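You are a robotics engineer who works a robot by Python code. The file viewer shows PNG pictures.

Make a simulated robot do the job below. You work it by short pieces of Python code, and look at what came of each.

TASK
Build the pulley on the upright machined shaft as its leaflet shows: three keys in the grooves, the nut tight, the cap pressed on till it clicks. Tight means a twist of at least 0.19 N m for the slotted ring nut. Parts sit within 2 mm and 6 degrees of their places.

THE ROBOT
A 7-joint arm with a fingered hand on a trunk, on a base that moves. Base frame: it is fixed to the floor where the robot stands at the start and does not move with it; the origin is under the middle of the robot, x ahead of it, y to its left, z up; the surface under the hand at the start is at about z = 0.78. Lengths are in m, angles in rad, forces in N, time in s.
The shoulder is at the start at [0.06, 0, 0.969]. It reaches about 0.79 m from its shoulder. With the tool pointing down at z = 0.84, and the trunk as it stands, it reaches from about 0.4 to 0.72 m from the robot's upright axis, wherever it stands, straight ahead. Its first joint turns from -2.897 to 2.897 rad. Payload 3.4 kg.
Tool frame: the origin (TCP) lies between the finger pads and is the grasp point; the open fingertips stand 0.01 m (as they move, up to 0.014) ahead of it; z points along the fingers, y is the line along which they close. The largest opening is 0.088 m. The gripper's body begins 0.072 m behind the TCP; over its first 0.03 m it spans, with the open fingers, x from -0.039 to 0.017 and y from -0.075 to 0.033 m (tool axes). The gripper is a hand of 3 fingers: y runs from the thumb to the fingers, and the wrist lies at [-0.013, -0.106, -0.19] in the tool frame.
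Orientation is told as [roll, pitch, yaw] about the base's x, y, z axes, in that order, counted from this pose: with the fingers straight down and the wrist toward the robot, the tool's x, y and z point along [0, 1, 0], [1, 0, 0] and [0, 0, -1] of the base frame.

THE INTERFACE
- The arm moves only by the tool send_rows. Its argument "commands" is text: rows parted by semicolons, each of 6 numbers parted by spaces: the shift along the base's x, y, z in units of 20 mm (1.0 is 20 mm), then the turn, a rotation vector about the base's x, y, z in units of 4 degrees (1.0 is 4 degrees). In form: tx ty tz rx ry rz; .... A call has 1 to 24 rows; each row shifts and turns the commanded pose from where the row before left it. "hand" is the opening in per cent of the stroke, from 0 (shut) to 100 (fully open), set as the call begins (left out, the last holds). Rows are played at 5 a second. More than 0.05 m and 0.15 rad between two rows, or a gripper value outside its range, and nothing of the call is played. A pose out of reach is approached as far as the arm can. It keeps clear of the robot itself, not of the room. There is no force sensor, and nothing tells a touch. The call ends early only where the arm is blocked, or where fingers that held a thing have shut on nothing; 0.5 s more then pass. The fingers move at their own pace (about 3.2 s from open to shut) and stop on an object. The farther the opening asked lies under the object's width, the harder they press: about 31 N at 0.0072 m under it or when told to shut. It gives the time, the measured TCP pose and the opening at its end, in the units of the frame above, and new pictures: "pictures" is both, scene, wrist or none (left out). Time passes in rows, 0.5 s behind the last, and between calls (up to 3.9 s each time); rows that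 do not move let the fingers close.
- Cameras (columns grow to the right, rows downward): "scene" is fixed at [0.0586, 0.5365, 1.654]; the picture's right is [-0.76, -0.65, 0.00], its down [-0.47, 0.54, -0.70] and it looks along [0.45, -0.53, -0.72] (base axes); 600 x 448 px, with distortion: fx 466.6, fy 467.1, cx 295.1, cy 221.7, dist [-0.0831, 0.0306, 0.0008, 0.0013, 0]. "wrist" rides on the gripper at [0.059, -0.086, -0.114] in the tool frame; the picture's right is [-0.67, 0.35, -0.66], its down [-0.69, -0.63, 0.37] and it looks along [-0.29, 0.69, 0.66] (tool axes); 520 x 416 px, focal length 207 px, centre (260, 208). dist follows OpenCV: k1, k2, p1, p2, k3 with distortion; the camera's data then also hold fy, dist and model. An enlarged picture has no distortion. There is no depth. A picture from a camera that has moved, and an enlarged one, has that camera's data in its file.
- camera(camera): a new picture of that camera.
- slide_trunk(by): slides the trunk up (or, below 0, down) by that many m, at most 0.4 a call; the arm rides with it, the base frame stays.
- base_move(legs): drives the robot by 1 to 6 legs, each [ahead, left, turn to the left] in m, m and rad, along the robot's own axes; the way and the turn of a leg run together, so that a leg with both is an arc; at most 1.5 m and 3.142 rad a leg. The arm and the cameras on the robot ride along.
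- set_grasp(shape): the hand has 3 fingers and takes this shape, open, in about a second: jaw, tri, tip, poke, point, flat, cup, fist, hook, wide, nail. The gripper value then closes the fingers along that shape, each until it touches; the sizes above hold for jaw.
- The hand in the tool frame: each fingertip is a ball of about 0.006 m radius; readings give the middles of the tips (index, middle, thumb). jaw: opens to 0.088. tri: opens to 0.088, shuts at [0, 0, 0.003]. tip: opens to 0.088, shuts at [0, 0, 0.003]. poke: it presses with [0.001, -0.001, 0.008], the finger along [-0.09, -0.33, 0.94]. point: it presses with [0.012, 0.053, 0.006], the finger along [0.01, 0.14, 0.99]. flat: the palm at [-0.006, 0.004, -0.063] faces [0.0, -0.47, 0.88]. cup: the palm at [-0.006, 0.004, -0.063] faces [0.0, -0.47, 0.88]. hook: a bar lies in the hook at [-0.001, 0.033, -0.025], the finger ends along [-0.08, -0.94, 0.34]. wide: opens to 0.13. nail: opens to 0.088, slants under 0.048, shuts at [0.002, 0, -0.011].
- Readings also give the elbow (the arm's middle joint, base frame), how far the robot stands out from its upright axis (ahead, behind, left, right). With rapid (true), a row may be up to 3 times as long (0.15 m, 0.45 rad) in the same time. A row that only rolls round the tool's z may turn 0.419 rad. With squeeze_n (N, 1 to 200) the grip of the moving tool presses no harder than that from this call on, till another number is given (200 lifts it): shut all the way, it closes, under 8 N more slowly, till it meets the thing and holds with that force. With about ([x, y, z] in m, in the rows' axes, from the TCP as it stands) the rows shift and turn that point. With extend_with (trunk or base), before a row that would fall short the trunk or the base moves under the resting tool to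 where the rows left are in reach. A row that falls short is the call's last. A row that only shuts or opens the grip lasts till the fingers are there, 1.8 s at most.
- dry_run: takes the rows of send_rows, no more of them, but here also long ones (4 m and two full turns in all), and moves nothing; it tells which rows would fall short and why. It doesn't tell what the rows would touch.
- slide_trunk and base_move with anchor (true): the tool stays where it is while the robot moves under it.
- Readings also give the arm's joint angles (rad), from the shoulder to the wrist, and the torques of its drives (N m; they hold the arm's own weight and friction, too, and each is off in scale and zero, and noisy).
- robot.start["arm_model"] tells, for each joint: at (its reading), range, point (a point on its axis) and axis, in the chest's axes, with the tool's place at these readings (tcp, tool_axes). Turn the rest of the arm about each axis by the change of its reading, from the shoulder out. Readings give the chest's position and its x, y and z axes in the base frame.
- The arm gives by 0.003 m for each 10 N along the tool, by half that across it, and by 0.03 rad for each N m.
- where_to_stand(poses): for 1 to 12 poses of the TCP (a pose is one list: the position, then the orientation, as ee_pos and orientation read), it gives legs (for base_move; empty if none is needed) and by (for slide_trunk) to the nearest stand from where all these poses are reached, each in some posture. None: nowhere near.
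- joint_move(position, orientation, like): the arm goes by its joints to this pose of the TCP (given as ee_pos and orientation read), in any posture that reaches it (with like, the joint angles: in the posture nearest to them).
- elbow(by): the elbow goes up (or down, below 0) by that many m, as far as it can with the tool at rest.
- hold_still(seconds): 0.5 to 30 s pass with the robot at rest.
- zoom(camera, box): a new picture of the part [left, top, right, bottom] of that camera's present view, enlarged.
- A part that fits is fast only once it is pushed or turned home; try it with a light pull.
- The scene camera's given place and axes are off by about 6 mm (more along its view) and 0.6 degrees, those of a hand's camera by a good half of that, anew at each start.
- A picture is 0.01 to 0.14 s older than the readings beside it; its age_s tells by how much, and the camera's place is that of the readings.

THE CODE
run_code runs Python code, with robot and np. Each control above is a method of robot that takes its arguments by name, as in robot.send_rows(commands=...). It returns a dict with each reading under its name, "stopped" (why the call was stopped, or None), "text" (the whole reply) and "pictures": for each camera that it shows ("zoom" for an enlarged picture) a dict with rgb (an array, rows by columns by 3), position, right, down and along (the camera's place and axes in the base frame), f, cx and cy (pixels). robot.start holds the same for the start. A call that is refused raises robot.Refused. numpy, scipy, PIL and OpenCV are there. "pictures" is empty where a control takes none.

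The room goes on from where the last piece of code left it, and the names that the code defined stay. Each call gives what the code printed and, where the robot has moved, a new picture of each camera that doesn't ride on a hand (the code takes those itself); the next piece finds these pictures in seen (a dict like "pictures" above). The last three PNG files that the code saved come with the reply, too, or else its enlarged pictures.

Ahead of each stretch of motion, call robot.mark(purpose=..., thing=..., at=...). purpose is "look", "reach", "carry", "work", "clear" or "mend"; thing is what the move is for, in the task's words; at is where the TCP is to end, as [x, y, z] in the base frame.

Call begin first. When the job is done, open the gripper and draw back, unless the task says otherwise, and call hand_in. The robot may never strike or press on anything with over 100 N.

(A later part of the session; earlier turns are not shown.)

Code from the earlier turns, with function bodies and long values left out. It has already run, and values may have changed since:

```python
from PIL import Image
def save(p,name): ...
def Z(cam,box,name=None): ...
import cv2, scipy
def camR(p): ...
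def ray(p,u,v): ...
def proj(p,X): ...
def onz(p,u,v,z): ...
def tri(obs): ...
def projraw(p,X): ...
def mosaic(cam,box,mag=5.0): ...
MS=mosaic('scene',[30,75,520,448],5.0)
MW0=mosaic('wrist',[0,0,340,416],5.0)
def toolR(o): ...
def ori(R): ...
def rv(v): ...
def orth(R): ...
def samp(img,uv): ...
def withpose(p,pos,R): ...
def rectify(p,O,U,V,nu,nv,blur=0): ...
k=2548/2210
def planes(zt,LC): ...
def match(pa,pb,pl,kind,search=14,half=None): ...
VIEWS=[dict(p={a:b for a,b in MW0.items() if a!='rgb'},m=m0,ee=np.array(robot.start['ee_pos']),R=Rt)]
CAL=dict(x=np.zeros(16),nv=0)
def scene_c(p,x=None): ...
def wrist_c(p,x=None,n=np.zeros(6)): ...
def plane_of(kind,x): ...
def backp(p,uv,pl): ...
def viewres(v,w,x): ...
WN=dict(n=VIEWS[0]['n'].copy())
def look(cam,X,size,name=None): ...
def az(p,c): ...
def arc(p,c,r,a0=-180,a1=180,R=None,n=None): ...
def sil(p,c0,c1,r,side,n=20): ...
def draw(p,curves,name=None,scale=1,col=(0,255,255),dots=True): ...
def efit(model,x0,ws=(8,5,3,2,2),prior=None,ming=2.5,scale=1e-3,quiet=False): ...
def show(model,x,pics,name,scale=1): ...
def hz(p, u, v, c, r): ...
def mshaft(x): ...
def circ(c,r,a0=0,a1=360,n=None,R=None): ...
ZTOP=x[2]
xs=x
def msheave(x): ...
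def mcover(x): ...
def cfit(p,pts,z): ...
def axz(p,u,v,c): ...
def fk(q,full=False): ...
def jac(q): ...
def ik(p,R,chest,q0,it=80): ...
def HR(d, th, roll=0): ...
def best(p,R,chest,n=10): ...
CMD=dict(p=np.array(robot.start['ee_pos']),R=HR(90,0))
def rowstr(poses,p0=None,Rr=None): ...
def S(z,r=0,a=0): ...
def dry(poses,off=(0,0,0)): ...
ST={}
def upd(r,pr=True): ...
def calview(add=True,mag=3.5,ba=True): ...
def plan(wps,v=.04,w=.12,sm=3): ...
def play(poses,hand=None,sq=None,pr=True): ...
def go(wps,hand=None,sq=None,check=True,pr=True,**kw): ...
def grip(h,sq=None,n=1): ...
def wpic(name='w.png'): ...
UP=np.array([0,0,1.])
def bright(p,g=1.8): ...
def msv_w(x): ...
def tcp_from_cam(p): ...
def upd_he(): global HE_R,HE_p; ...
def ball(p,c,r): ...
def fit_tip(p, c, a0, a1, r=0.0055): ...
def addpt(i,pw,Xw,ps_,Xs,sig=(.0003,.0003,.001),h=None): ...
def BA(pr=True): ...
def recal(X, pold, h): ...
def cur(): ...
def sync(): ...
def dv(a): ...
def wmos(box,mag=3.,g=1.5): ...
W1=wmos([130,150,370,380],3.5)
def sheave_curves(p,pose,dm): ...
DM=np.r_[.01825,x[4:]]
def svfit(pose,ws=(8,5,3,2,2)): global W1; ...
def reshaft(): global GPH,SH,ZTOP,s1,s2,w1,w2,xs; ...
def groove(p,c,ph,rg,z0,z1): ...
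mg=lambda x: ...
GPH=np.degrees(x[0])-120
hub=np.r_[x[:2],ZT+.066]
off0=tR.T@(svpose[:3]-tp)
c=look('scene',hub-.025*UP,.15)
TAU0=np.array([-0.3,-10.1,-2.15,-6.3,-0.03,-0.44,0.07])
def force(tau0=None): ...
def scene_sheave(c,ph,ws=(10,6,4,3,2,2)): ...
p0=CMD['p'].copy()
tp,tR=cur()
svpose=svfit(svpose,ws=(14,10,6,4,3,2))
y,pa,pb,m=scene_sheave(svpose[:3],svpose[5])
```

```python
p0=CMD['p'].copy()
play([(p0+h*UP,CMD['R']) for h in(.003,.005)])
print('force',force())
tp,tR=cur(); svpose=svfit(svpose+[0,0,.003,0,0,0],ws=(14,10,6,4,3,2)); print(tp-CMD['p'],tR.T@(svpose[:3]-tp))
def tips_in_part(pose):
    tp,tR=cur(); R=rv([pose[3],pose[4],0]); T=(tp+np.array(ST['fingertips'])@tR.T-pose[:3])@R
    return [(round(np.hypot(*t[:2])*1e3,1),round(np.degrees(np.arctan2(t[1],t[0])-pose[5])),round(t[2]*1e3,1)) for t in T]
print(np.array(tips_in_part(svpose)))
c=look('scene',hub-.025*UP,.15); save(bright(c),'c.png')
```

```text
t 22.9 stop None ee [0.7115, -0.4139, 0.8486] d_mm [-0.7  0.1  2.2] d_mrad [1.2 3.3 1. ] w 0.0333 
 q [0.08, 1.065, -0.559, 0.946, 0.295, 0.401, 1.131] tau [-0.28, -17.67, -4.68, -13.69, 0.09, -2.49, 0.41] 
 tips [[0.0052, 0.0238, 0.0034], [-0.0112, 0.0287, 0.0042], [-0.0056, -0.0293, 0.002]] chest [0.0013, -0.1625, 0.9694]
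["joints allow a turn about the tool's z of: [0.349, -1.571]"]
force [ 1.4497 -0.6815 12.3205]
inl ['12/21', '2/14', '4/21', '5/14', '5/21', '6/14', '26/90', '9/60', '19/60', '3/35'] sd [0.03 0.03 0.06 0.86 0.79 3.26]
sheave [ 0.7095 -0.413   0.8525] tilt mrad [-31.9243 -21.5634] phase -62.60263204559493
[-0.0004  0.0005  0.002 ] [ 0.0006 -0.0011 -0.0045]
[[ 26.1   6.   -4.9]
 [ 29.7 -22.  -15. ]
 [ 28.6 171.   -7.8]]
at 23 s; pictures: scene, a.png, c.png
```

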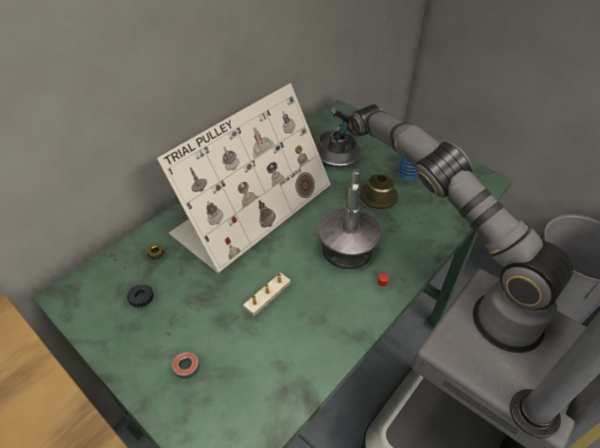

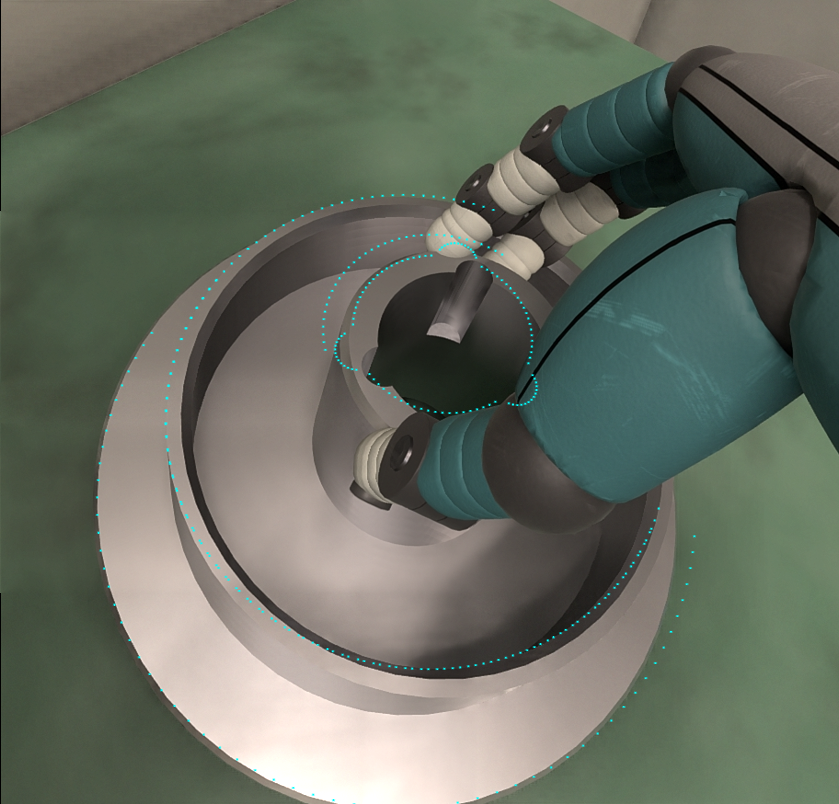

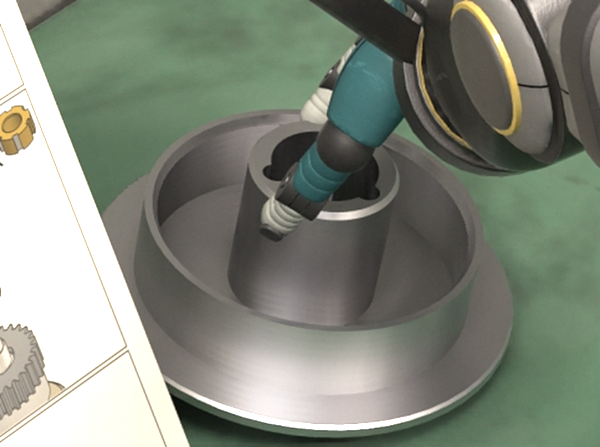

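```python
MSc=scene_c(MS); MWc=wrist_c(MW0,None,VIEWS[0]['n']); n=VIEWS[0]['n']
t0,Rt0=tcp_from_cam(withpose(MW0,MW0['position']+n[:3],rv(n[3:])@orth(camR(MW0))))
for nm,a,b in [('iDIP',(1803,207),(1360,953)),('iPIP',(1827,174),(1437,917)),('iMCP',(1880,100),(1660,872)),('tIP',(2018,279),(1156,1462)),('tMCP',(2017,205),(1418,1372)),('itip',(1790,226),(1345,995)),('ttip',(2024,312),(1100,1560))]:
    X,e=tri([(MSc,a[0]*k,a[1]*k),(MWc,*b)]); print(nm,(Rt0.T@(X-t0)*1e3).round(1),e[0])
def tool_x0(u,v,xx=0):
    o,d=ray(MSc,u*k,v*k); o=Rt0.T@(o-t0); d=Rt0.T@d; return ((o+d*(xx-o[0])/d[0])*1e3).round(1)
print('tbase',tool_x0(2005,115),'mPIP',tool_x0(1811,133,-.008),'mDIP',tool_x0(1795,185,-.006))
Image.fromarray(cv2.resize(bright(MS,1.6)['rgb'][0:400,2000:2540],None,fx=1.6,fy=1.6,interpolation=cv2.INTER_CUBIC)).save('a.png')
m=lambda y:sheave_curves(W1,y,DM)
c=onz(W1,463,347,.851); y=efit(m,np.r_[c,.03,-.15,-1.12],ws=(20,14,10,6,4,3,2)); print(y,np.array(tips_in_part(y))); svpose=y
print(jac(np.array(ST['joint angles']))[:3])
```

```text
iDIP [ 12.9  43.5 -12.9] 0.9
iPIP [ 14.1  36.9 -32.2] 0.36
iMCP [  8.9  25.9 -66.8] 0.46
tIP [  9.5 -45.7 -18.4] 0.11
tMCP [  1.8 -34.  -43. ] 0.3
itip [ 5.1 50.3  2.1] 0.14
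ttip [  0.4 -50.    0.3] 0.2
tbase [  0.  -18.8 -74.3] mPIP [ -8.   56.5 -33.1] mDIP [-6.  57.  -9.5]
inl ['21/21', '14/14', '7/21', '14/14', '12/21', '0/14', '85/90', '60/60', '52/60', '33/35'] sd [0.02 0.02 0.03 0.55 0.45 2.11]
[ 0.7049 -0.4155  0.8477  0.0157 -0.1114 -1.0669] [[ 27.2  16.   -1. ]
 [ 28.5 -15.   -9.5]
 [ 29.6 160.   -4. ]]
[[-0.2543 -0.1183  0.1313 -0.2814  0.0508 -0.1435  0.0219]
 [-0.6496  0.0096  0.4177 -0.1192  0.0746  0.0383 -0.0046]
 [ 0.     -0.6678 -0.1763 -0.4081  0.0125 -0.1559  0.0232]]
at 23 s; pictures: a.png
```

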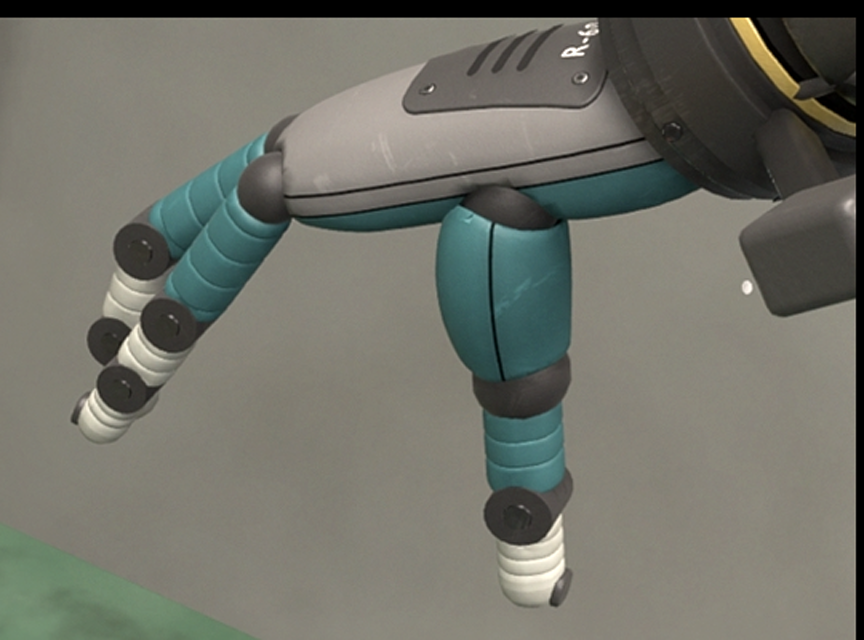

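```python
tp,tR=cur()
def tool_x(p,u,v,xx):
    o,d=ray(p,u,v); o=tR.T@(o-tp); d=tR.T@d; return ((o+d*(xx-o[0])/d[0])*1e3).round(1)
for nm,u,v,xx in [('iPIP',545,122,.014),('iDIP',485,172,.0125),('tIP',384,457,.0095),('tMCP',535,447,.001),('iMCP',720,75,.009),('mDIP',535,225,-.009),('mPIP',625,195,-.011),('ttip',355,455,0)]:
    print(nm,tool_x(W1,u,v,xx))
print(ST['text'])
```

```text
iPIP [ 14.   36.6 -30. ]
iDIP [ 12.5  32.3 -12.4]
tIP [  9.5 -39.2 -21.1]
tMCP [  1.  -35.  -42.5]
iMCP [  9.   27.5 -68.5]
mDIP [-9.  39.7 -6.3]
mPIP [-11.   38.7 -31.9]
ttip [  0.  -28.5   6.4]
time: 22.9
ee_pos: [0.7115, -0.4139, 0.8486]
orientation: [0.608, 0.002, -1.308]
grip_width: 0.0333
shape: jaw
fingertips: [[0.0052, 0.0238, 0.0034], [-0.0112, 0.0287, 0.0042], [-0.0056, -0.0293, 0.002]]
joint angles: [0.08, 1.065, -0.559, 0.946, 0.295, 0.401, 1.131]
joint torques: [-0.28, -17.67, -4.68, -13.69, 0.09, -2.49, 0.41]
elbow: [0.2991, -0.1988, 1.0732]
joints allow a turn about the tool's z of: [0.349, -1.571]
trunk travel left (down, up): [-0.442, 0.148]
robot x, y, heading: [0.0021, -0.1651, 0.0]
stands out: [0.733, 0.245, 0.26, 0.315]
chest position: [0.0013, -0.1625, 0.9694]
chest axes: [[1.0, 0.0022, -0.0019], [-0.0022, 1.0, 0.0004], [0.0019, -0.0004, 1.0]]
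at 23 s; pictures: none, as the robot has not moved
```

```python
robot.mark(purpose='mend',thing='upper pulley half (sheave)',at=(hub-.034*UP).tolist())
p0=CMD['p'].copy()
play([(p0-h*UP,CMD['R']) for h in(.004,.008,.010)])
grip(74)
print('force',force())
svpose=svfit(np.r_[hub,0,0,-1.07],ws=(24,16,10,6,4,3,2))
tp,tR=cur(); print(tp-CMD['p'])
y,pa,pb,m=scene_sheave(svpose[:3],svpose[5]); print(y,np.degrees(y[5]))
# floor of the cup
mm=lambda x:[(W1,arc(W1,svpose[:3]+x[0]*UP,x[1],-150,-70)),(W1,arc(W1,svpose[:3]+x[2]*UP,.0258,-70,60))]
for z0 in(-.046,-.05,-.054): print(efit(mm,[z0,.0533,z0],ws=(6,4,3,2),prior=[1,.00002,1]))
```

```text
t 23.8 stop None ee [0.7118, -0.4146, 0.8452] d_mm [-0.4 -0.6  8.8] d_mrad [-2.2  0.3  4. ] w 0.0334 
 q [0.084, 1.073, -0.553, 0.944, 0.297, 0.391, 1.129] tau [0.48, -10.7, -2.57, -6.61, -0.03, -0.17, 0.11] 
 tips [[0.0056, 0.024, 0.003], [-0.0112, 0.0281, 0.0034], [-0.0041, -0.0285, 0.0017]] chest [0.0015, -0.163, 0.9684]
["joints allow a turn about the tool's z of: [0.349, -1.571]"]
t 26.0 stop None ee [0.7106, -0.4153, 0.8358] d_mm [-1.6 -1.3 -0.6] d_mrad [4.7 9.4 0. ] w 0.0646 
 q [0.087, 1.094, -0.55, 0.932, 0.298, 0.393, 1.134] tau [0.41, -10.13, -2.09, -6.61, 0.01, -0.46, 0.04] 
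 tips [[0.0055, 0.0391, 0.0031], [-0.0093, 0.0382, 0.0035], [-0.0004, -0.0391, 0.0023]] chest [0.0007, -0.1602, 0.969]
["joints allow a turn about the tool's z of: [0.349, -1.571]"]
force [ 0.087  -0.4394 -0.0453]
inl ['21/21', '14/14', '21/21', '14/14', '18/21', '1/14', '84/90', '60/60', '46/60', '30/35'] sd [0.01 0.01 0.03 0.47 0.43 1.95]
sheave [ 0.7102 -0.4152  0.8445] tilt mrad [0.5894 0.1921] phase -62.78832453886824
[-0.0007 -0.0001 -0.0004]
[ 0.7117 -0.4161  0.8441 -0.0001  0.0003 -1.0977] -62.89532096719564
inl ['17/20', '7/32'] sd [0.1  0.02 0.2 ]
[-0.0498  0.0533 -0.0459]
inl ['17/20', '11/32'] sd [0.09 0.02 0.18]
[-0.0498  0.0533 -0.0485]
inl ['17/20', '4/32'] sd [0.1  0.02 0.21]
[-0.0498  0.0533 -0.0529]
at 26 s; pictures: scene, a.png
```

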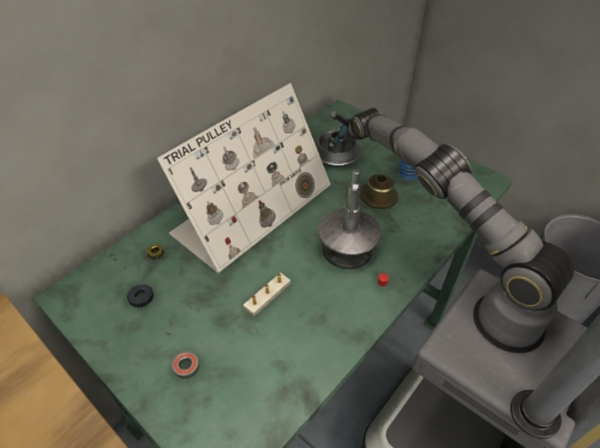

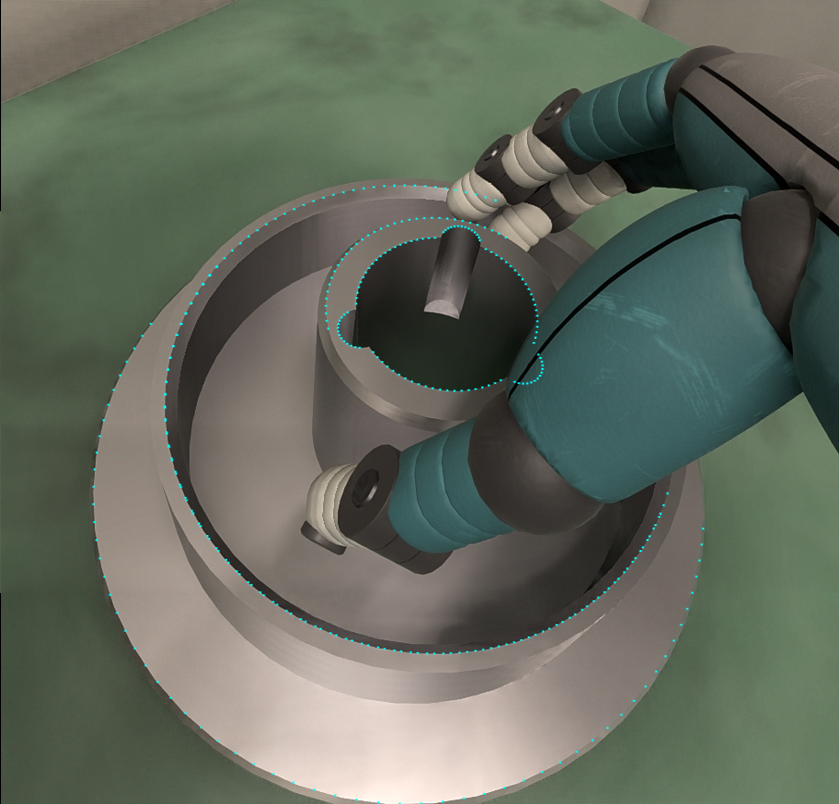

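```python
sync(); hub=svpose[:3].copy()
tgt=hub-.0005*dv(15)-.032*UP
go([(tgt+.018*UP,HR(15,28)),(tgt,HR(15,28))],hand=64,v=.007,sm=2)
def brief(): print(ST['time'],'w',ST['grip_width'],'tips',(np.array(ST['fingertips'])*1e3).round(1).tolist(),'F',force().round(1))
play([(CMD['p'],CMD['R'])],hand=0,pr=False); brief()
for i in range(3):
    w0=ST['grip_width']; upd(robot.hold_still(seconds=.6),False); brief()
    if abs(ST['grip_width']-w0)<.0003: break
svpose=svfit(svpose); tp,tR=cur(); print(tp-CMD['p'],tR.T@(svpose[:3]-tp)); print(np.array(tips_in_part(svpose)))
Image.fromarray(W1['rgb'][60:560,250:720]).save('a.png')
```

```text
sync [-0.66 -0.09 -0.43] [6.  6.9 0.4]
5 rows
t 27.5 stop None ee [0.7099, -0.4139, 0.814] d_mm [0.1 1.4 1.5] d_mrad [-6.2 -4.   2. ] w 0.0566 
 q [0.089, 1.199, -0.607, 0.787, 0.258, 0.525, 1.173] tau [0.88, -9.4, -2.61, -5.08, -0.23, -0.32, 0.1] 
 tips [[0.0049, 0.0345, 0.0026], [-0.0097, 0.0329, 0.0028], [0.0001, -0.035, 0.0025]] chest [0.0005, -0.1598, 0.9691]
["joints allow a turn about the tool's z of: [0.175, -1.571]"]
["joints allow a turn about the tool's z of: [0.175, -1.571]"]
29.0 w 0.0362 tips [[4.8, 25.4, 2.7], [-10.8, 25.9, 3.3], [-1.4, -30.0, 3.2]] F [-2.8 -0.3  0.5]
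29.6 w 0.0348 tips [[4.8, 25.4, 2.7], [-10.8, 25.9, 3.3], [-1.4, -30.0, 3.2]] F [-2.5 -0.3  0.5]
30.2 w 0.0348 tips [[4.8, 25.4, 2.7], [-10.8, 25.9, 3.3], [-1.4, -30.0, 3.2]] F [-2.6 -0.6  0.3]
inl ['21/21', '14/14', '20/21', '14/14', '16/21', '2/14', '84/90', '59/60', '46/60', '33/35'] sd [0.01 0.01 0.02 0.38 0.39 1.82]
sheave [ 0.7086 -0.4147  0.8458] tilt mrad [-1.2881 -0.1544] phase -63.018146987924084
[0.0001 0.0001 0.0013] [ 0.0143 -0.0008 -0.0287]
[[ 27.1   2.  -32.1]
 [ 27.7 -26.  -40. ]
 [ 29.2 166.  -35.6]]
at 30 s; pictures: scene, a.png
```

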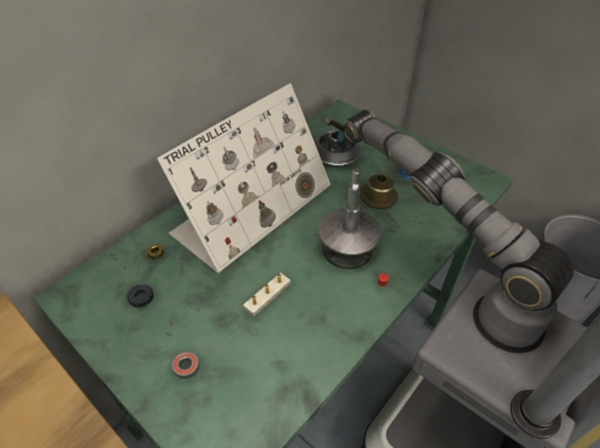

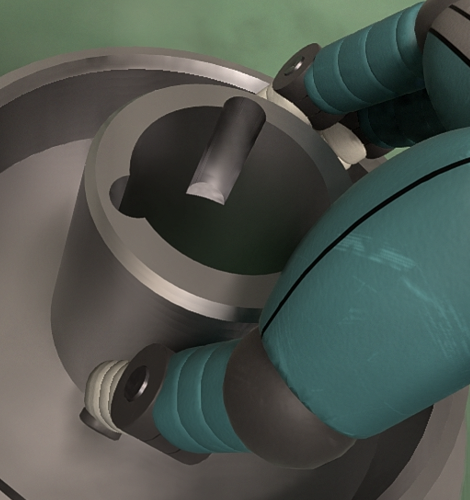

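```python
def track(ws=(14,10,6,4,3,2)):
    global svpose,REL
    tp,tR=cur(); c=tp+tR@REL[0]; Rm=tR@REL[1]; n=Rm[:,2]; t=np.cross(UP,n); ph=(rv(t).T@Rm); ph=np.arctan2(ph[1,0],ph[0,0])
    svpose=svfit(np.r_[c,t[:2],ph],ws=ws); setrel(); print('tcp-cmd',((tp-CMD['p'])*1e3).round(1),'tips',np.array(tips_in_part(svpose)).tolist(), 'rel',(REL[0]*1e3).round(1))
def setrel():
    global REL
    tp,tR=cur(); REL=(tR.T@(svpose[:3]-tp),tR.T@rv([svpose[3],svpose[4],0])@rv([0,0,svpose[5]]))
def play(poses,hand=None,sq=None,pr=True):
    for i in range(0,len(poses),24):
        ch=poses[i:i+24]; kw={}
        if hand is not None and i==0: kw['hand']=hand
        if sq is not None and i==0: kw['squeeze_n']=sq
        r=robot.send_rows(commands=rowstr(ch),**kw); CMD.update(p=np.array(ch[-1][0]),R=ch[-1][1]); upd(r,pr and (i+24>=len(poses) or bool(r['stopped'])))
        extra=[l for l in r['text'].split('\n') if l.split(':')[0] not in robot.start and not l.startswith('joints allow')]
        if extra: print(extra)
        if r['stopped']: raise RuntimeError('stopped: '+str(r['stopped']))
    return r
setrel()
robot.mark(purpose='carry',thing='upper pulley half (sheave)',at=S(ZTOP-.132).tolist())
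p0=CMD['p'].copy()
play([(p0+h*UP,CMD['R']) for h in(.003,.007,.011,.015)],pr=False); brief()
REL=(REL[0]-CMD['R'].T@UP*.003,REL[1]); track()
```

```text
31.9 w 0.0335 tips [[4.3, 25.8, 3.3], [-10.7, 26.1, 4.0], [-4.1, -29.0, 2.5]] F [ 0.9 -0.4 15. ]
inl ['20/21', '2/14', '17/21', '0/14', '8/21', '0/14', '87/90', '60/60', '50/60', '32/35'] sd [0.02 0.01 0.02 0.44 0.44 6.25]
sheave [ 0.7055 -0.4164  0.8566] tilt mrad [  9.2619 -49.4466] phase -69.96367404252477
tcp-cmd [ 0.4 -0.7 -0.2] tips [[27.8, 13.0, -30.7], [27.2, -15.0, -37.7], [28.3, 174.0, -33.4]] rel [  9.8  -0.8 -28. ]
at 32 s; pictures: scene, a.png
```

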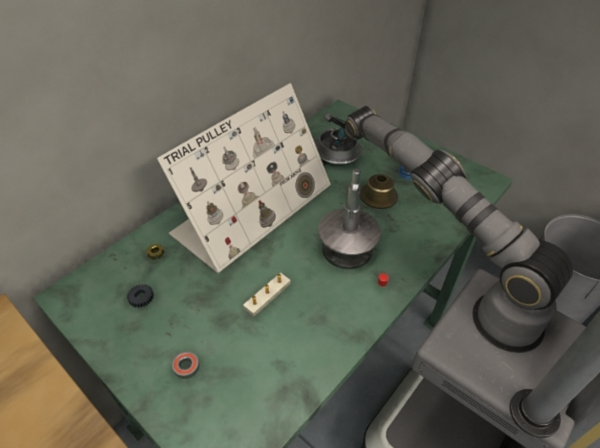

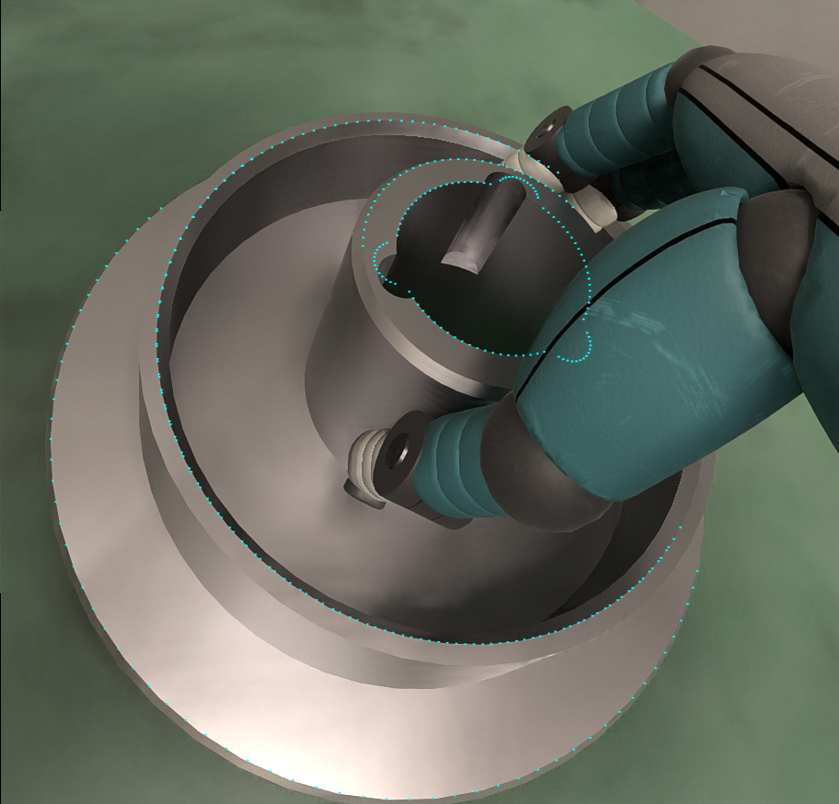

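```python
m=lambda y:sheave_curves(W1,y,DM)
svpose=efit(m,np.r_[svpose[:5],np.radians(-62)],ws=(6,4,3,2)); print(svpose,np.degrees(svpose[5]),np.array(tips_in_part(svpose)).tolist()); setrel()
upd(robot.hold_still(seconds=.5),False); brief(); track()
Image.fromarray(W1['rgb'][60:560,250:720]).save('a.png')
```

```text
inl ['21/21', '14/14', '17/21', '14/14', '11/21', '0/14', '88/90', '60/60', '52/60', '32/35'] sd [0.01 0.01 0.02 0.41 0.41 1.8 ]
[ 0.7055 -0.4164  0.8566  0.0091 -0.0495 -1.0801] -61.88580768577739 [[27.8, 4.0, -30.8], [27.2, -24.0, -37.8], [28.3, 166.0, -33.4]]
32.4 w 0.0335 tips [[4.3, 25.8, 3.3], [-10.7, 26.1, 4.0], [-4.1, -29.0, 2.5]] F [ 1.5 -0.6 15.8]
inl ['21/21', '14/14', '16/21', '14/14', '13/21', '0/14', '87/90', '60/60', '47/60', '31/35'] sd [0.01 0.01 0.02 0.4  0.41 1.83]
sheave [ 0.7056 -0.4169  0.8556] tilt mrad [  9.0945 -47.1362] phase -61.70125014059049
tcp-cmd [ 0.4 -1.1 -1.2] tips [[27.8, 4.0, -30.7], [27.2, -23.0, -37.8], [28.3, 166.0, -33.4]] rel [  9.8  -0.8 -28. ]
at 32 s; pictures: scene, a.png
```

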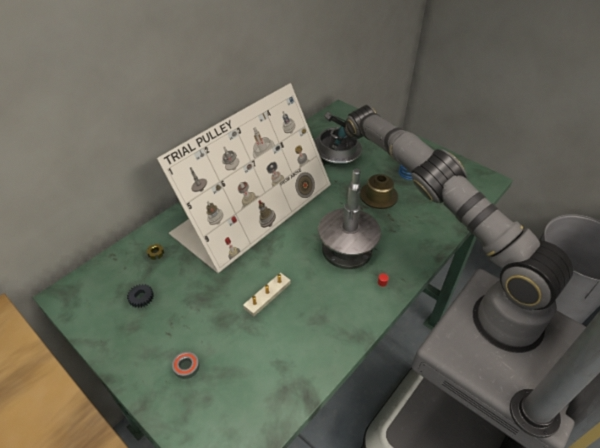

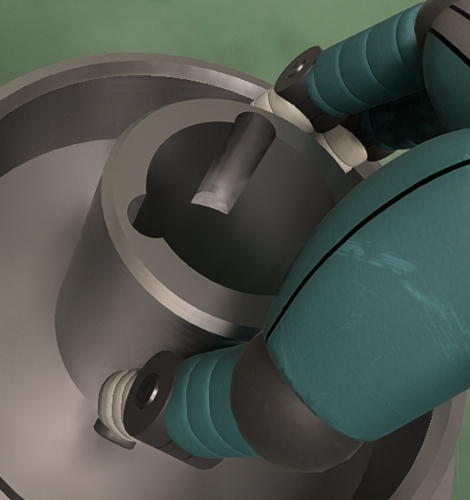

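```python
def tool_for(c,ph):
    # tool pose that puts the held part's reference point at c, level, with phase ph (deg)
    R=rv([0,0,np.radians(ph)])@REL[1].T; return np.array(c)-R@REL[0],R
ph0=np.degrees(svpose[5])
go([tool_for([.70,-.415,.885],ph0)+(.012,),tool_for([.62,-.41,.955],ph0+12)],v=.02,w=.06,sm=5)
brief(); track()
Image.fromarray(W1['rgb'][60:560,250:720]).save('a.png')
```

```text
12 rows
t 35.9 stop None ee [0.6227, -0.4101, 0.9261] d_mm [-0.4 -0.9  0.6] d_mrad [ 0.4  3.4 -3.6] w 0.0334 
 q [0.136, 0.611, -0.428, 1.349, 0.25, 0.476, 0.675] tau [-0.35, -16.72, -2.99, -16.65, 0.38, -2.74, 0.42] 
 tips [[0.0036, 0.0244, 0.0022], [-0.0107, 0.0261, 0.004], [-0.0041, -0.029, 0.0025]] chest [0.0007, -0.1625, 0.9683]
35.9 w 0.0334 tips [[3.6, 24.4, 2.2], [-10.7, 26.1, 4.0], [-4.1, -29.0, 2.5]] F [ 3.8 -1.2 13.3]
inl ['21/21', '14/14', '16/21', '14/14', '8/21', '0/14', '87/90', '60/60', '43/60', '26/35'] sd [0.01 0.01 0.02 0.39 0.41 1.85]
sheave [ 0.6193 -0.4117  0.9539] tilt mrad [ 12.5514 -17.0973] phase -49.81342529165174
tcp-cmd [-0.  -1.3 -0.8] tips [[26.2, 3.0, -30.0], [27.2, -24.0, -37.4], [28.3, 166.0, -33.3]] rel [  9.   -0.8 -28.1]
at 36 s; pictures: scene, a.png
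```

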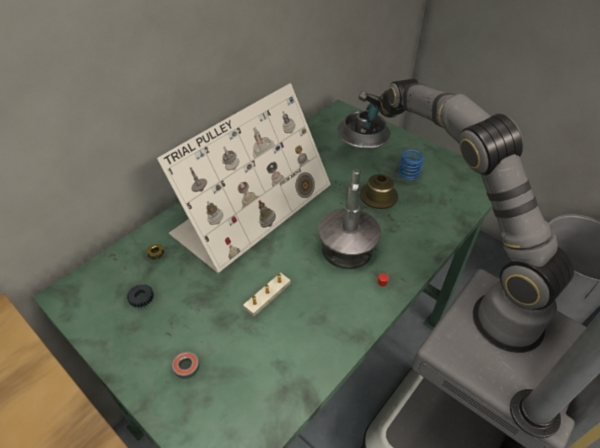

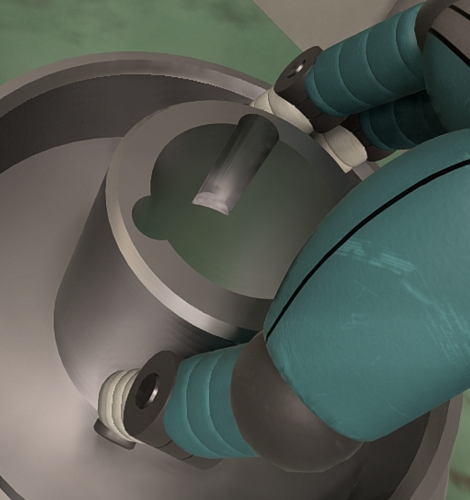

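```python
zc=ZTOP+.066+.012
go([tool_for([.52,-.31,zc+.004],GPH-18),tool_for(S(zc+.004,.03,-75),GPH),tool_for(S(zc),GPH)+(.015,)],v=.026,w=.07,sm=5)
brief(); track()
Image.fromarray(W1['rgb'][60:560,250:720]).save('a.png')
c=look('scene',S(1.03),.2,'c.png'); wpic()
```

```text
21 rows
t 41.5 stop None ee [0.4567, -0.1196, 1.0797] d_mm [ 0.9 -0.3  0.3] d_mrad [ 0.9 -1.5 -1.7] w 0.0333 
 q [0.084, -0.283, 0.01, 1.902, 0.304, 0.817, 0.192] tau [0.01, -8.04, -0.69, -17.7, 1.37, -2.39, 0.33] 
 tips [[0.0036, 0.0244, 0.0022], [-0.0107, 0.0261, 0.004], [-0.0041, -0.029, 0.0025]] chest [0.0004, -0.1608, 0.9687]
41.5 w 0.0333 tips [[3.6, 24.4, 2.2], [-10.7, 26.1, 4.0], [-4.1, -29.0, 2.5]] F [8.  3.6 8.9]
inl ['21/21', '14/14', '14/21', '14/14', '13/21', '0/14', '86/90', '60/60', '30/60', '24/35'] sd [0.01 0.01 0.02 0.47 0.42 1.83]
sheave [ 0.4556 -0.1221  1.1092] tilt mrad [25.3394 -7.4086] phase -1.254357155088951
tcp-cmd [1.5 1.  0.8] tips [[26.2, 4.0, -29.7], [27.3, -23.0, -36.9], [28.3, 166.0, -32.9]] rel [  8.   -0.7 -28.1]
at 42 s; pictures: scene, a.png, c.png, w.png
```

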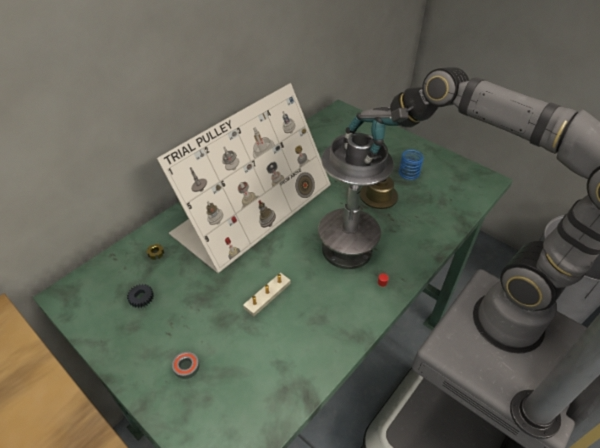

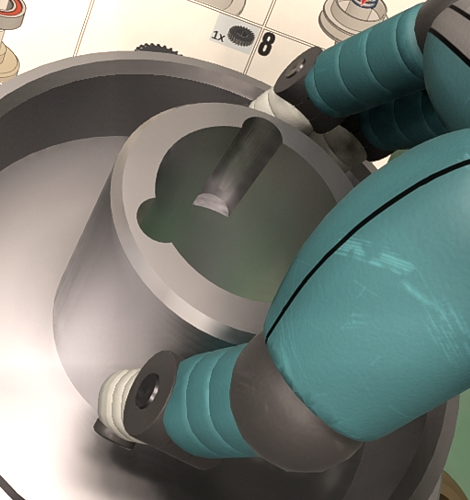

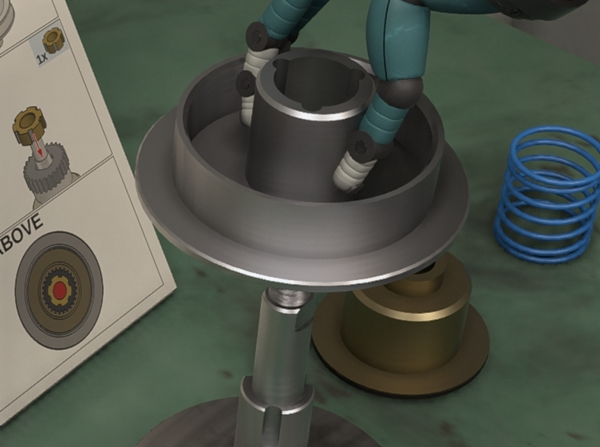

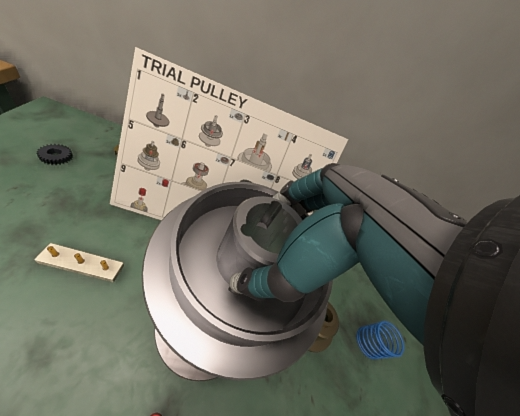

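```python
SIGN=np.r_[[.0009]*3,[.0012]*3]
M=calview()
def scene_sheave(pose,ws=(10,6,4,3,2,2),sz=.05):
    c=pose[:3]; pa=look('scene',c,sz); pb=look('scene',c-.035*UP,.135)
    def m(y):
        c=y[:3]; R=rv([y[3],y[4],0]); n=R[:,2]; o=[]
        for k_ in range(3):
            a=np.degrees(y[5])+120*k_; o.append((pa,circ(c,DM[0],a+18,a+102,R=R))); o.append((pa,circ(c+R@dv(a)*.018,DM[1],a-70,a+70,n=14,R=R)))
        o.append((pb,arc(pb,c+n*DM[3],DM[2],R=R)));o.append((pa,arc(pa,c,DM[7],-60,60,R=R))); return o
    y=efit(m,pose,ws=ws,quiet=True); return y,pa,pb,m
track(); y,pa,pb,m=scene_sheave(svpose); print('scene',y,np.degrees(y[5]))
addpt(len(VIEWS)-1,W1,svpose[:3],pa,y[:3],sig=(.0002,.0002,.0005)); BA(); WN['n']=VIEWS[-1]['n'].copy(); ZT=.78+CAL['x'][12]
reshaft(); x=efit(mg,[np.radians(119.2),.0043,ZTOP-.102,ZTOP-.130],ws=(5,3,2,2),quiet=True); GPH=np.degrees(x[0])-120; print('GPH',GPH)
track(); y,pa,pb,m=scene_sheave(svpose); print('scene',y,np.degrees(y[5]))
tp,tR=cur()
hs=bright(look('scene',tp+tR@[0,0,-.065],.10),1.8); hw=bright(look('wrist',tp+tR@[0.01,0,-.07],.09),2)
save(hs,'a.png'); save(hw,'b.png')
```

```text
x [ 1.07 -2.07 -1.67 -3.48 -0.23  1.92 -1.59 -0.16  0.64 -9.79  5.56 -5.56  1.06 -7.05  9.19  3.6 ] 
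sd [2.07 1.83 1.57 0.34 0.53 1.85 0.41 0.47 1.5  1.29 1.16 1.44 1.53 1.8  1.6  0.6 ]
1 [ 0.96  0.15  1.15  0.11 -0.8   0.79] {'table': 63, 'leaf': 101}
2 [-0.37  0.05 -0.55  0.09  0.15 -0.05] {'table': 0, 'leaf': 0}
3 [-0.51 -0.42 -0.74 -0.63  1.03 -0.22] {'table': 49, 'leaf': 73}
inl ['21/21', '14/14', '14/21', '14/14', '13/21', '0/14', '86/90', '60/60', '28/60', '26/35'] sd [0.01 0.01 0.02 0.47 0.43 1.84]
sheave [ 0.4546 -0.1223  1.1089] tilt mrad [24.8135 -5.5514] phase -1.2780965023866209
tcp-cmd [ 0.8  0.5 -0. ] tips [[26.6, 3.0, -30.2], [27.8, -24.0, -37.3], [27.8, 166.0, -33.5]] rel [  8.4  -1.2 -28.5]
scene [ 0.4546 -0.1227  1.1088  0.0247 -0.0054 -0.0233] -1.3331084021716373
x [ 0.99 -1.68 -1.45 -3.48 -0.19  1.87 -1.6  -0.16  0.63 -9.83  5.53 -5.53  0.83 -7.29  9.15  3.66] 
sd [2.06 1.67 1.51 0.33 0.52 1.85 0.41 0.47 1.5  1.28 1.16 1.44 1.46 1.73 1.59 0.59]
1 [ 0.92  0.09  1.18  0.11 -0.78  0.78] {'table': 63, 'leaf': 101}
2 [-0.31  0.04 -0.6   0.09  0.14 -0.04] {'table': 0, 'leaf': 0}
3 [-0.48 -0.4  -0.76 -0.63  1.02 -0.23] {'table': 49, 'leaf': 73}
shaft [ 0.4542 -0.1215  1.0314  0.0068  0.008   0.0125  0.018   0.8528  0.0728]
GPH -0.9166665402814118
inl ['21/21', '14/14', '14/21', '14/14', '13/21', '0/14', '86/90', '60/60', '37/60', '27/35'] sd [0.01 0.01 0.02 0.46 0.42 1.86]
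sheave [ 0.4546 -0.1223  1.1089] tilt mrad [24.6423 -5.4143] phase -1.2697552881754413
tcp-cmd [ 0.9  0.5 -0. ] tips [[26.7, 3.0, -30.2], [27.8, -24.0, -37.4], [27.8, 166.0, -33.5]] rel [  8.4  -1.2 -28.5]
scene [ 0.4544 -0.1222  1.1091  0.0246 -0.0051 -0.0234] -1.3388401977815636
at 42 s; pictures: a.png, b.png
```

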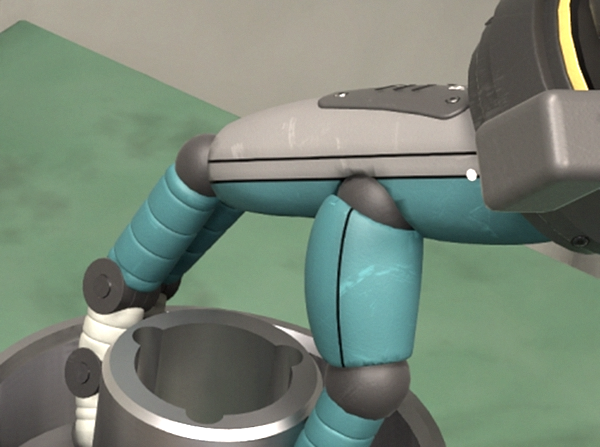

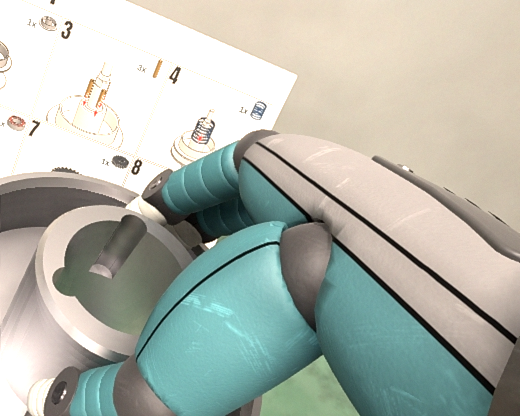

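```python
def on_line(ps_,uv,pw,a,b):
    o,d=ray(ps_,*uv); ow,d1=ray(pw,*a); _,d2=ray(pw,*b); n=np.cross(d1,d2); return o+d*((ow-o)@n)/(d@n)
nax=REL[1][:,2]; print('axis in tool',nax,np.degrees(np.arctan2(nax[0],-nax[2])))
for nm,pts,a,b in [('low',[(230,182),(280,181),(330,179),(440,178)],(247,160),(495,393)),('up',[(230,160),(280,159),(330,157),(440,154)],(257,140),(520,352)),('thumb',[(348,215),(343,240)],(272,243),(235,256))]:
    for uv in pts:
        X=tR.T@(on_line(hs,uv,hw,a,b)-tp); e=X-REL[0]; print(nm,(X*1e3).round(1),'along',round(e@nax*1e3,1),'dist',round(np.linalg.norm(e-nax*(e@nax))*1e3,1))
X=tR.T@(tri([(hs,372,208),(hw,330,275)])[0]-tp); e=X-REL[0]; print('thumb base',X,np.linalg.norm(e-nax*(e@nax)))
```

```text
axis in tool [ 0.3851  0.0009 -0.9229] 22.648298399874925
low [ 20.5   7.1 -70.8] along 43.6 dist 9.7
low [ 18.3  -4.  -76.8] along 48.3 dist 9.9
low [ 13.2 -12.6 -81.9] along 51.1 dist 19.8
low [ 12.  -38.6 -95.4] along 63.0 dist 43.7
up [ 18.   11.6 -74.1] along 45.8 dist 15.4
up [ 16.2   0.2 -80.2] along 50.7 dist 12.8
up [ 13.   -9.9 -85.9] along 54.7 dist 19.9
up [  8.1 -33.1 -98.6] along 64.5 dist 42.0
thumb [ 17.3 -24.3 -78.9] along 49.8 dist 25.7
thumb [ 19.9 -27.9 -74.5] along 46.8 dist 27.7
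thumb base [-0.0004 -0.0159 -0.0788] 0.03113798767615943
at 42 s; pictures: none, as the robot has not moved
```

```python
def tool_tilt(cb,ph,tilt,L=.066):
    # bottom centre of the held part at cb, hand leaning 'tilt' degrees more than the level pose
    R=rv([0,0,np.radians(ph)])@REL[1].T; R=rv(R[:,1]*np.radians(tilt))@R
    return np.array(cb)-R@(REL[0]-L*REL[1][:,2]),R
sync()
ZS=ZTOP-.102
go([tool_tilt(S(ZTOP-.03),GPH,1.5),tool_tilt(S(ZS+.003),GPH,1.5)],v=.014,sm=4)
WN['n']=np.zeros(6); brief(); track()
def rep():
    global ys
    ys,pa,pb,m=scene_sheave(svpose); n=rv([ys[3],ys[4],0])[:,2]; b=ys[:3]-.066*n
    print('scene: top',((ys[:3]-S(ZS))*1e3).round(2),'bottom',((b-S(ZS))*1e3).round(2),'tilt',(ys[3:5]*1e3).round(1),'phase err',np.degrees(ys[5])-GPH); show(m,ys,[pa,pb],'b.png')
rep()
```

```text
sync [ 0.87  0.5  -0.02] [ 0.1 -2.4 -2.7]
11 rows
t 44.3 stop None ee [0.4553, -0.1228, 0.9679] d_mm [-0.7 -3.2 -1. ] d_mrad [ 0.  -2.2  1.9] w 0.0333 
 q [0.007, -0.232, -0.066, 2.215, 0.473, 0.478, -0.04] tau [-0.22, -8.42, -0.22, -16.56, 1.27, -2.04, 0.37] 
 tips [[0.0036, 0.0244, 0.0022], [-0.0107, 0.0261, 0.004], [-0.0041, -0.029, 0.0025]] chest [0.0004, -0.1608, 0.9687]
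44.3 w 0.0333 tips [[3.6, 24.4, 2.2], [-10.7, 26.1, 4.0], [-4.1, -29.0, 2.5]] F [11.3  5.1  5. ]
inl ['20/21', '0/14', '15/21', '14/14', '7/21', '0/14', '83/90', '60/60', '48/60', '15/35'] sd [0.01 0.01 0.03 0.5  0.42 2.56]
sheave [ 0.454  -0.1237  0.9997] tilt mrad [27.8727 -6.4441] phase -0.7517574997755285
tcp-cmd [ 0.2 -0.4  1.5] tips [[26.7, 3.0, -30.1], [27.8, -24.0, -37.2], [27.8, 166.0, -33.4]] rel [  8.3  -1.2 -28.5]
scene: top [-0.19 -3.13 68.46] bottom [ 0.25 -1.4   2.49] tilt [26.2 -6.6] phase err 0.1066957755819643
at 44 s; pictures: scene, a.png, b.png
```

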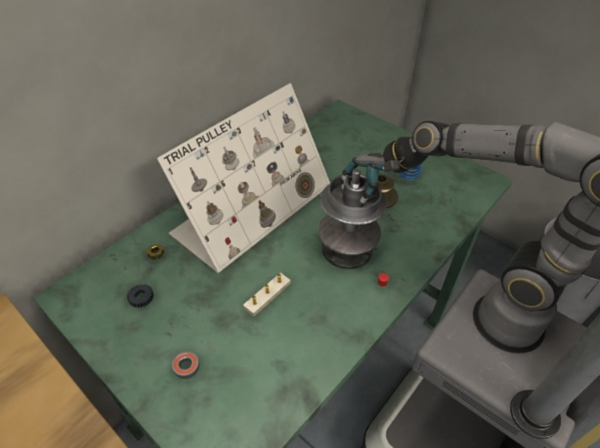

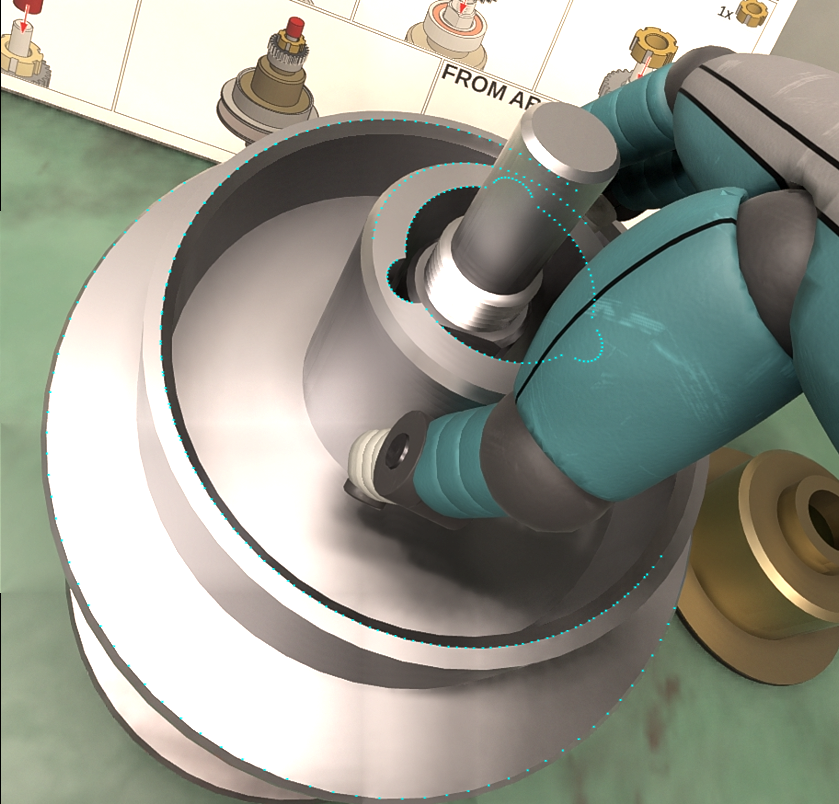

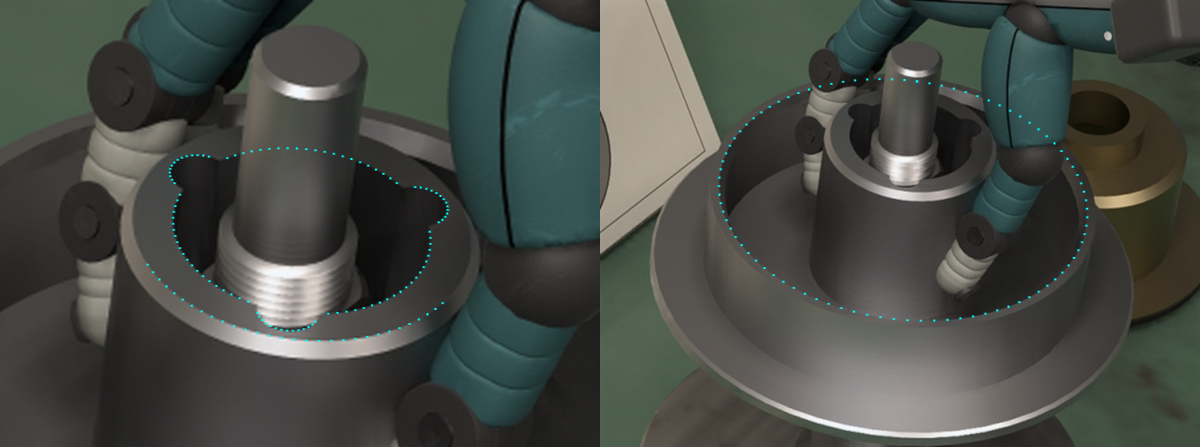

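```python
def wadj(p,curves,n):
    R=rv(n[3:]); return [(q,(C-p['position']-n[:3])@R+p['position']) for q,C in curves]
def pin_curves(p,L=.02):
    o=[(p,arc(p,S(ZTOP),xs[3],-80,80)),(p,arc(p,S(ZTOP-(xs[4]-xs[3])),xs[4],-75,75))]
    return o+[(p,sil(p,S(ZTOP-.003),S(ZTOP-L),xs[4],sd)) for sd in(-1,1)]
def sv_joint():
    global svpose
    ys,pa,pb,m=scene_sheave(svpose)
    mj=lambda y:m(y[:6])+wadj(W1,sheave_curves(W1,y[:6],DM)+pin_curves(W1),y[6:])
    n=efit(lambda n:wadj(W1,pin_curves(W1),n),np.zeros(6),ws=(16,10,6,3),prior=SIGN,quiet=True)
    y=efit(mj,np.r_[svpose+np.r_[n[:3],0,0,0],n],ws=(6,4,3,2,2),prior=np.r_[[1]*6,SIGN],quiet=True)
    svpose=y[:6]; WN['n']=WN['n']+y[6:]; setrel(); nn=rv([y[3],y[4],0])[:,2]; b=y[:3]-.066*nn
    print('joint: top',((y[:3]-S(ZS))*1e3).round(2),'bottom',((b-S(ZS))*1e3).round(2),'tilt',(y[3:5]*1e3).round(1),'phase err',round(np.degrees(y[5])-GPH,2),'n',(y[6:]*1e3).round(2)); show(mj,y,[pa,pb],'b.png'); 
    Image.fromarray(draw(W1,[C for q,C in mj(y) if q is W1])[0:560,250:760]).save('a.png')
sv_joint()
```

```text
joint: top [ 0.64 -3.01 70.3 ] bottom [ 1.26 -1.26  4.32] tilt [26.5 -9.4] phase err 0.27 n [ 0.64 -0.77 -0.31 -1.12 -2.49  0.29]
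at 44 s; pictures: b.png, a.png
```

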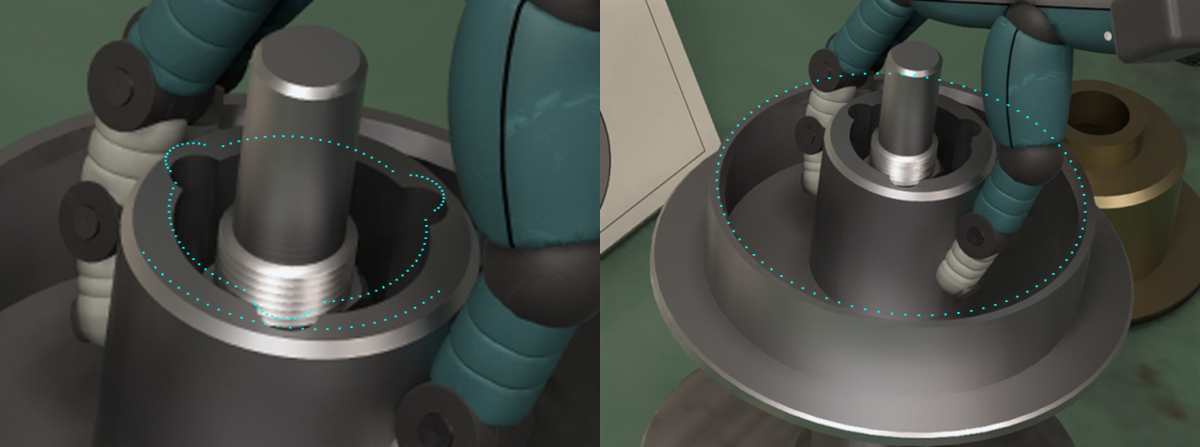

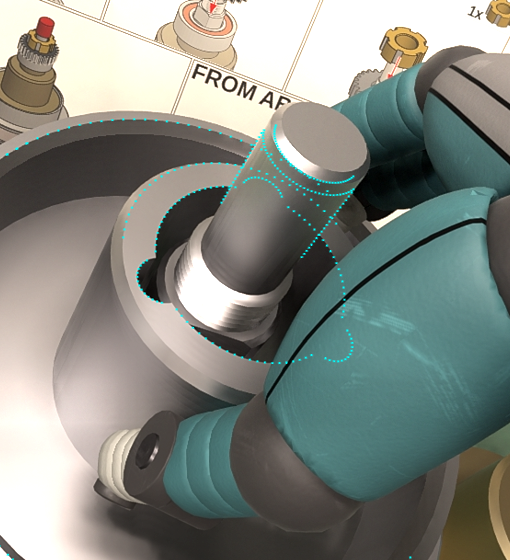

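```python
def sv_joint():
    global svpose
    WN['n']=np.zeros(6)
    ys,pa,pb,m=scene_sheave(svpose)
    mj=lambda y:m(y[:6])+wadj(W1,sheave_curves(W1,y[:6],DM)+pin_curves(W1),y[6:])
    y=efit(mj,np.r_[ys,ys[:3]-svpose[:3],0,0,0],ws=(6,4,3,2,2),prior=np.r_[[1]*6,SIGN],quiet=True)
    svpose=y[:6]; WN['n']=y[6:]; setrel(); nn=rv([y[3],y[4],0])[:,2]; b=y[:3]-.066*nn
    print('joint: top',((y[:3]-S(ZS))*1e3).round(2),'bottom',((b-S(ZS))*1e3).round(2),'tilt',(y[3:5]*1e3).round(1),'phase err',round(np.degrees(y[5])-GPH,2),'n',(y[6:]*1e3).round(2))
    Image.fromarray(np.hstack([draw(W1,[C for q,C in mj(y) if q is W1])[0:440,300:800],draw(pa,[C for q,C in mj(y) if q is pa])[:440,50:550]])).save('a.png')
svpose=np.array([0.454,-0.1237,0.9997,.0279,-.0064,np.radians(-.75)]); sv_joint()
```

```text
joint: top [-0.5  -2.6  68.97] bottom [-0.04 -0.86  3.  ] tilt [26.5 -7. ] phase err 0.22 n [-0.39 -0.26 -1.63 -1.92 -1.37  0.24]
at 44 s; pictures: a.png
```

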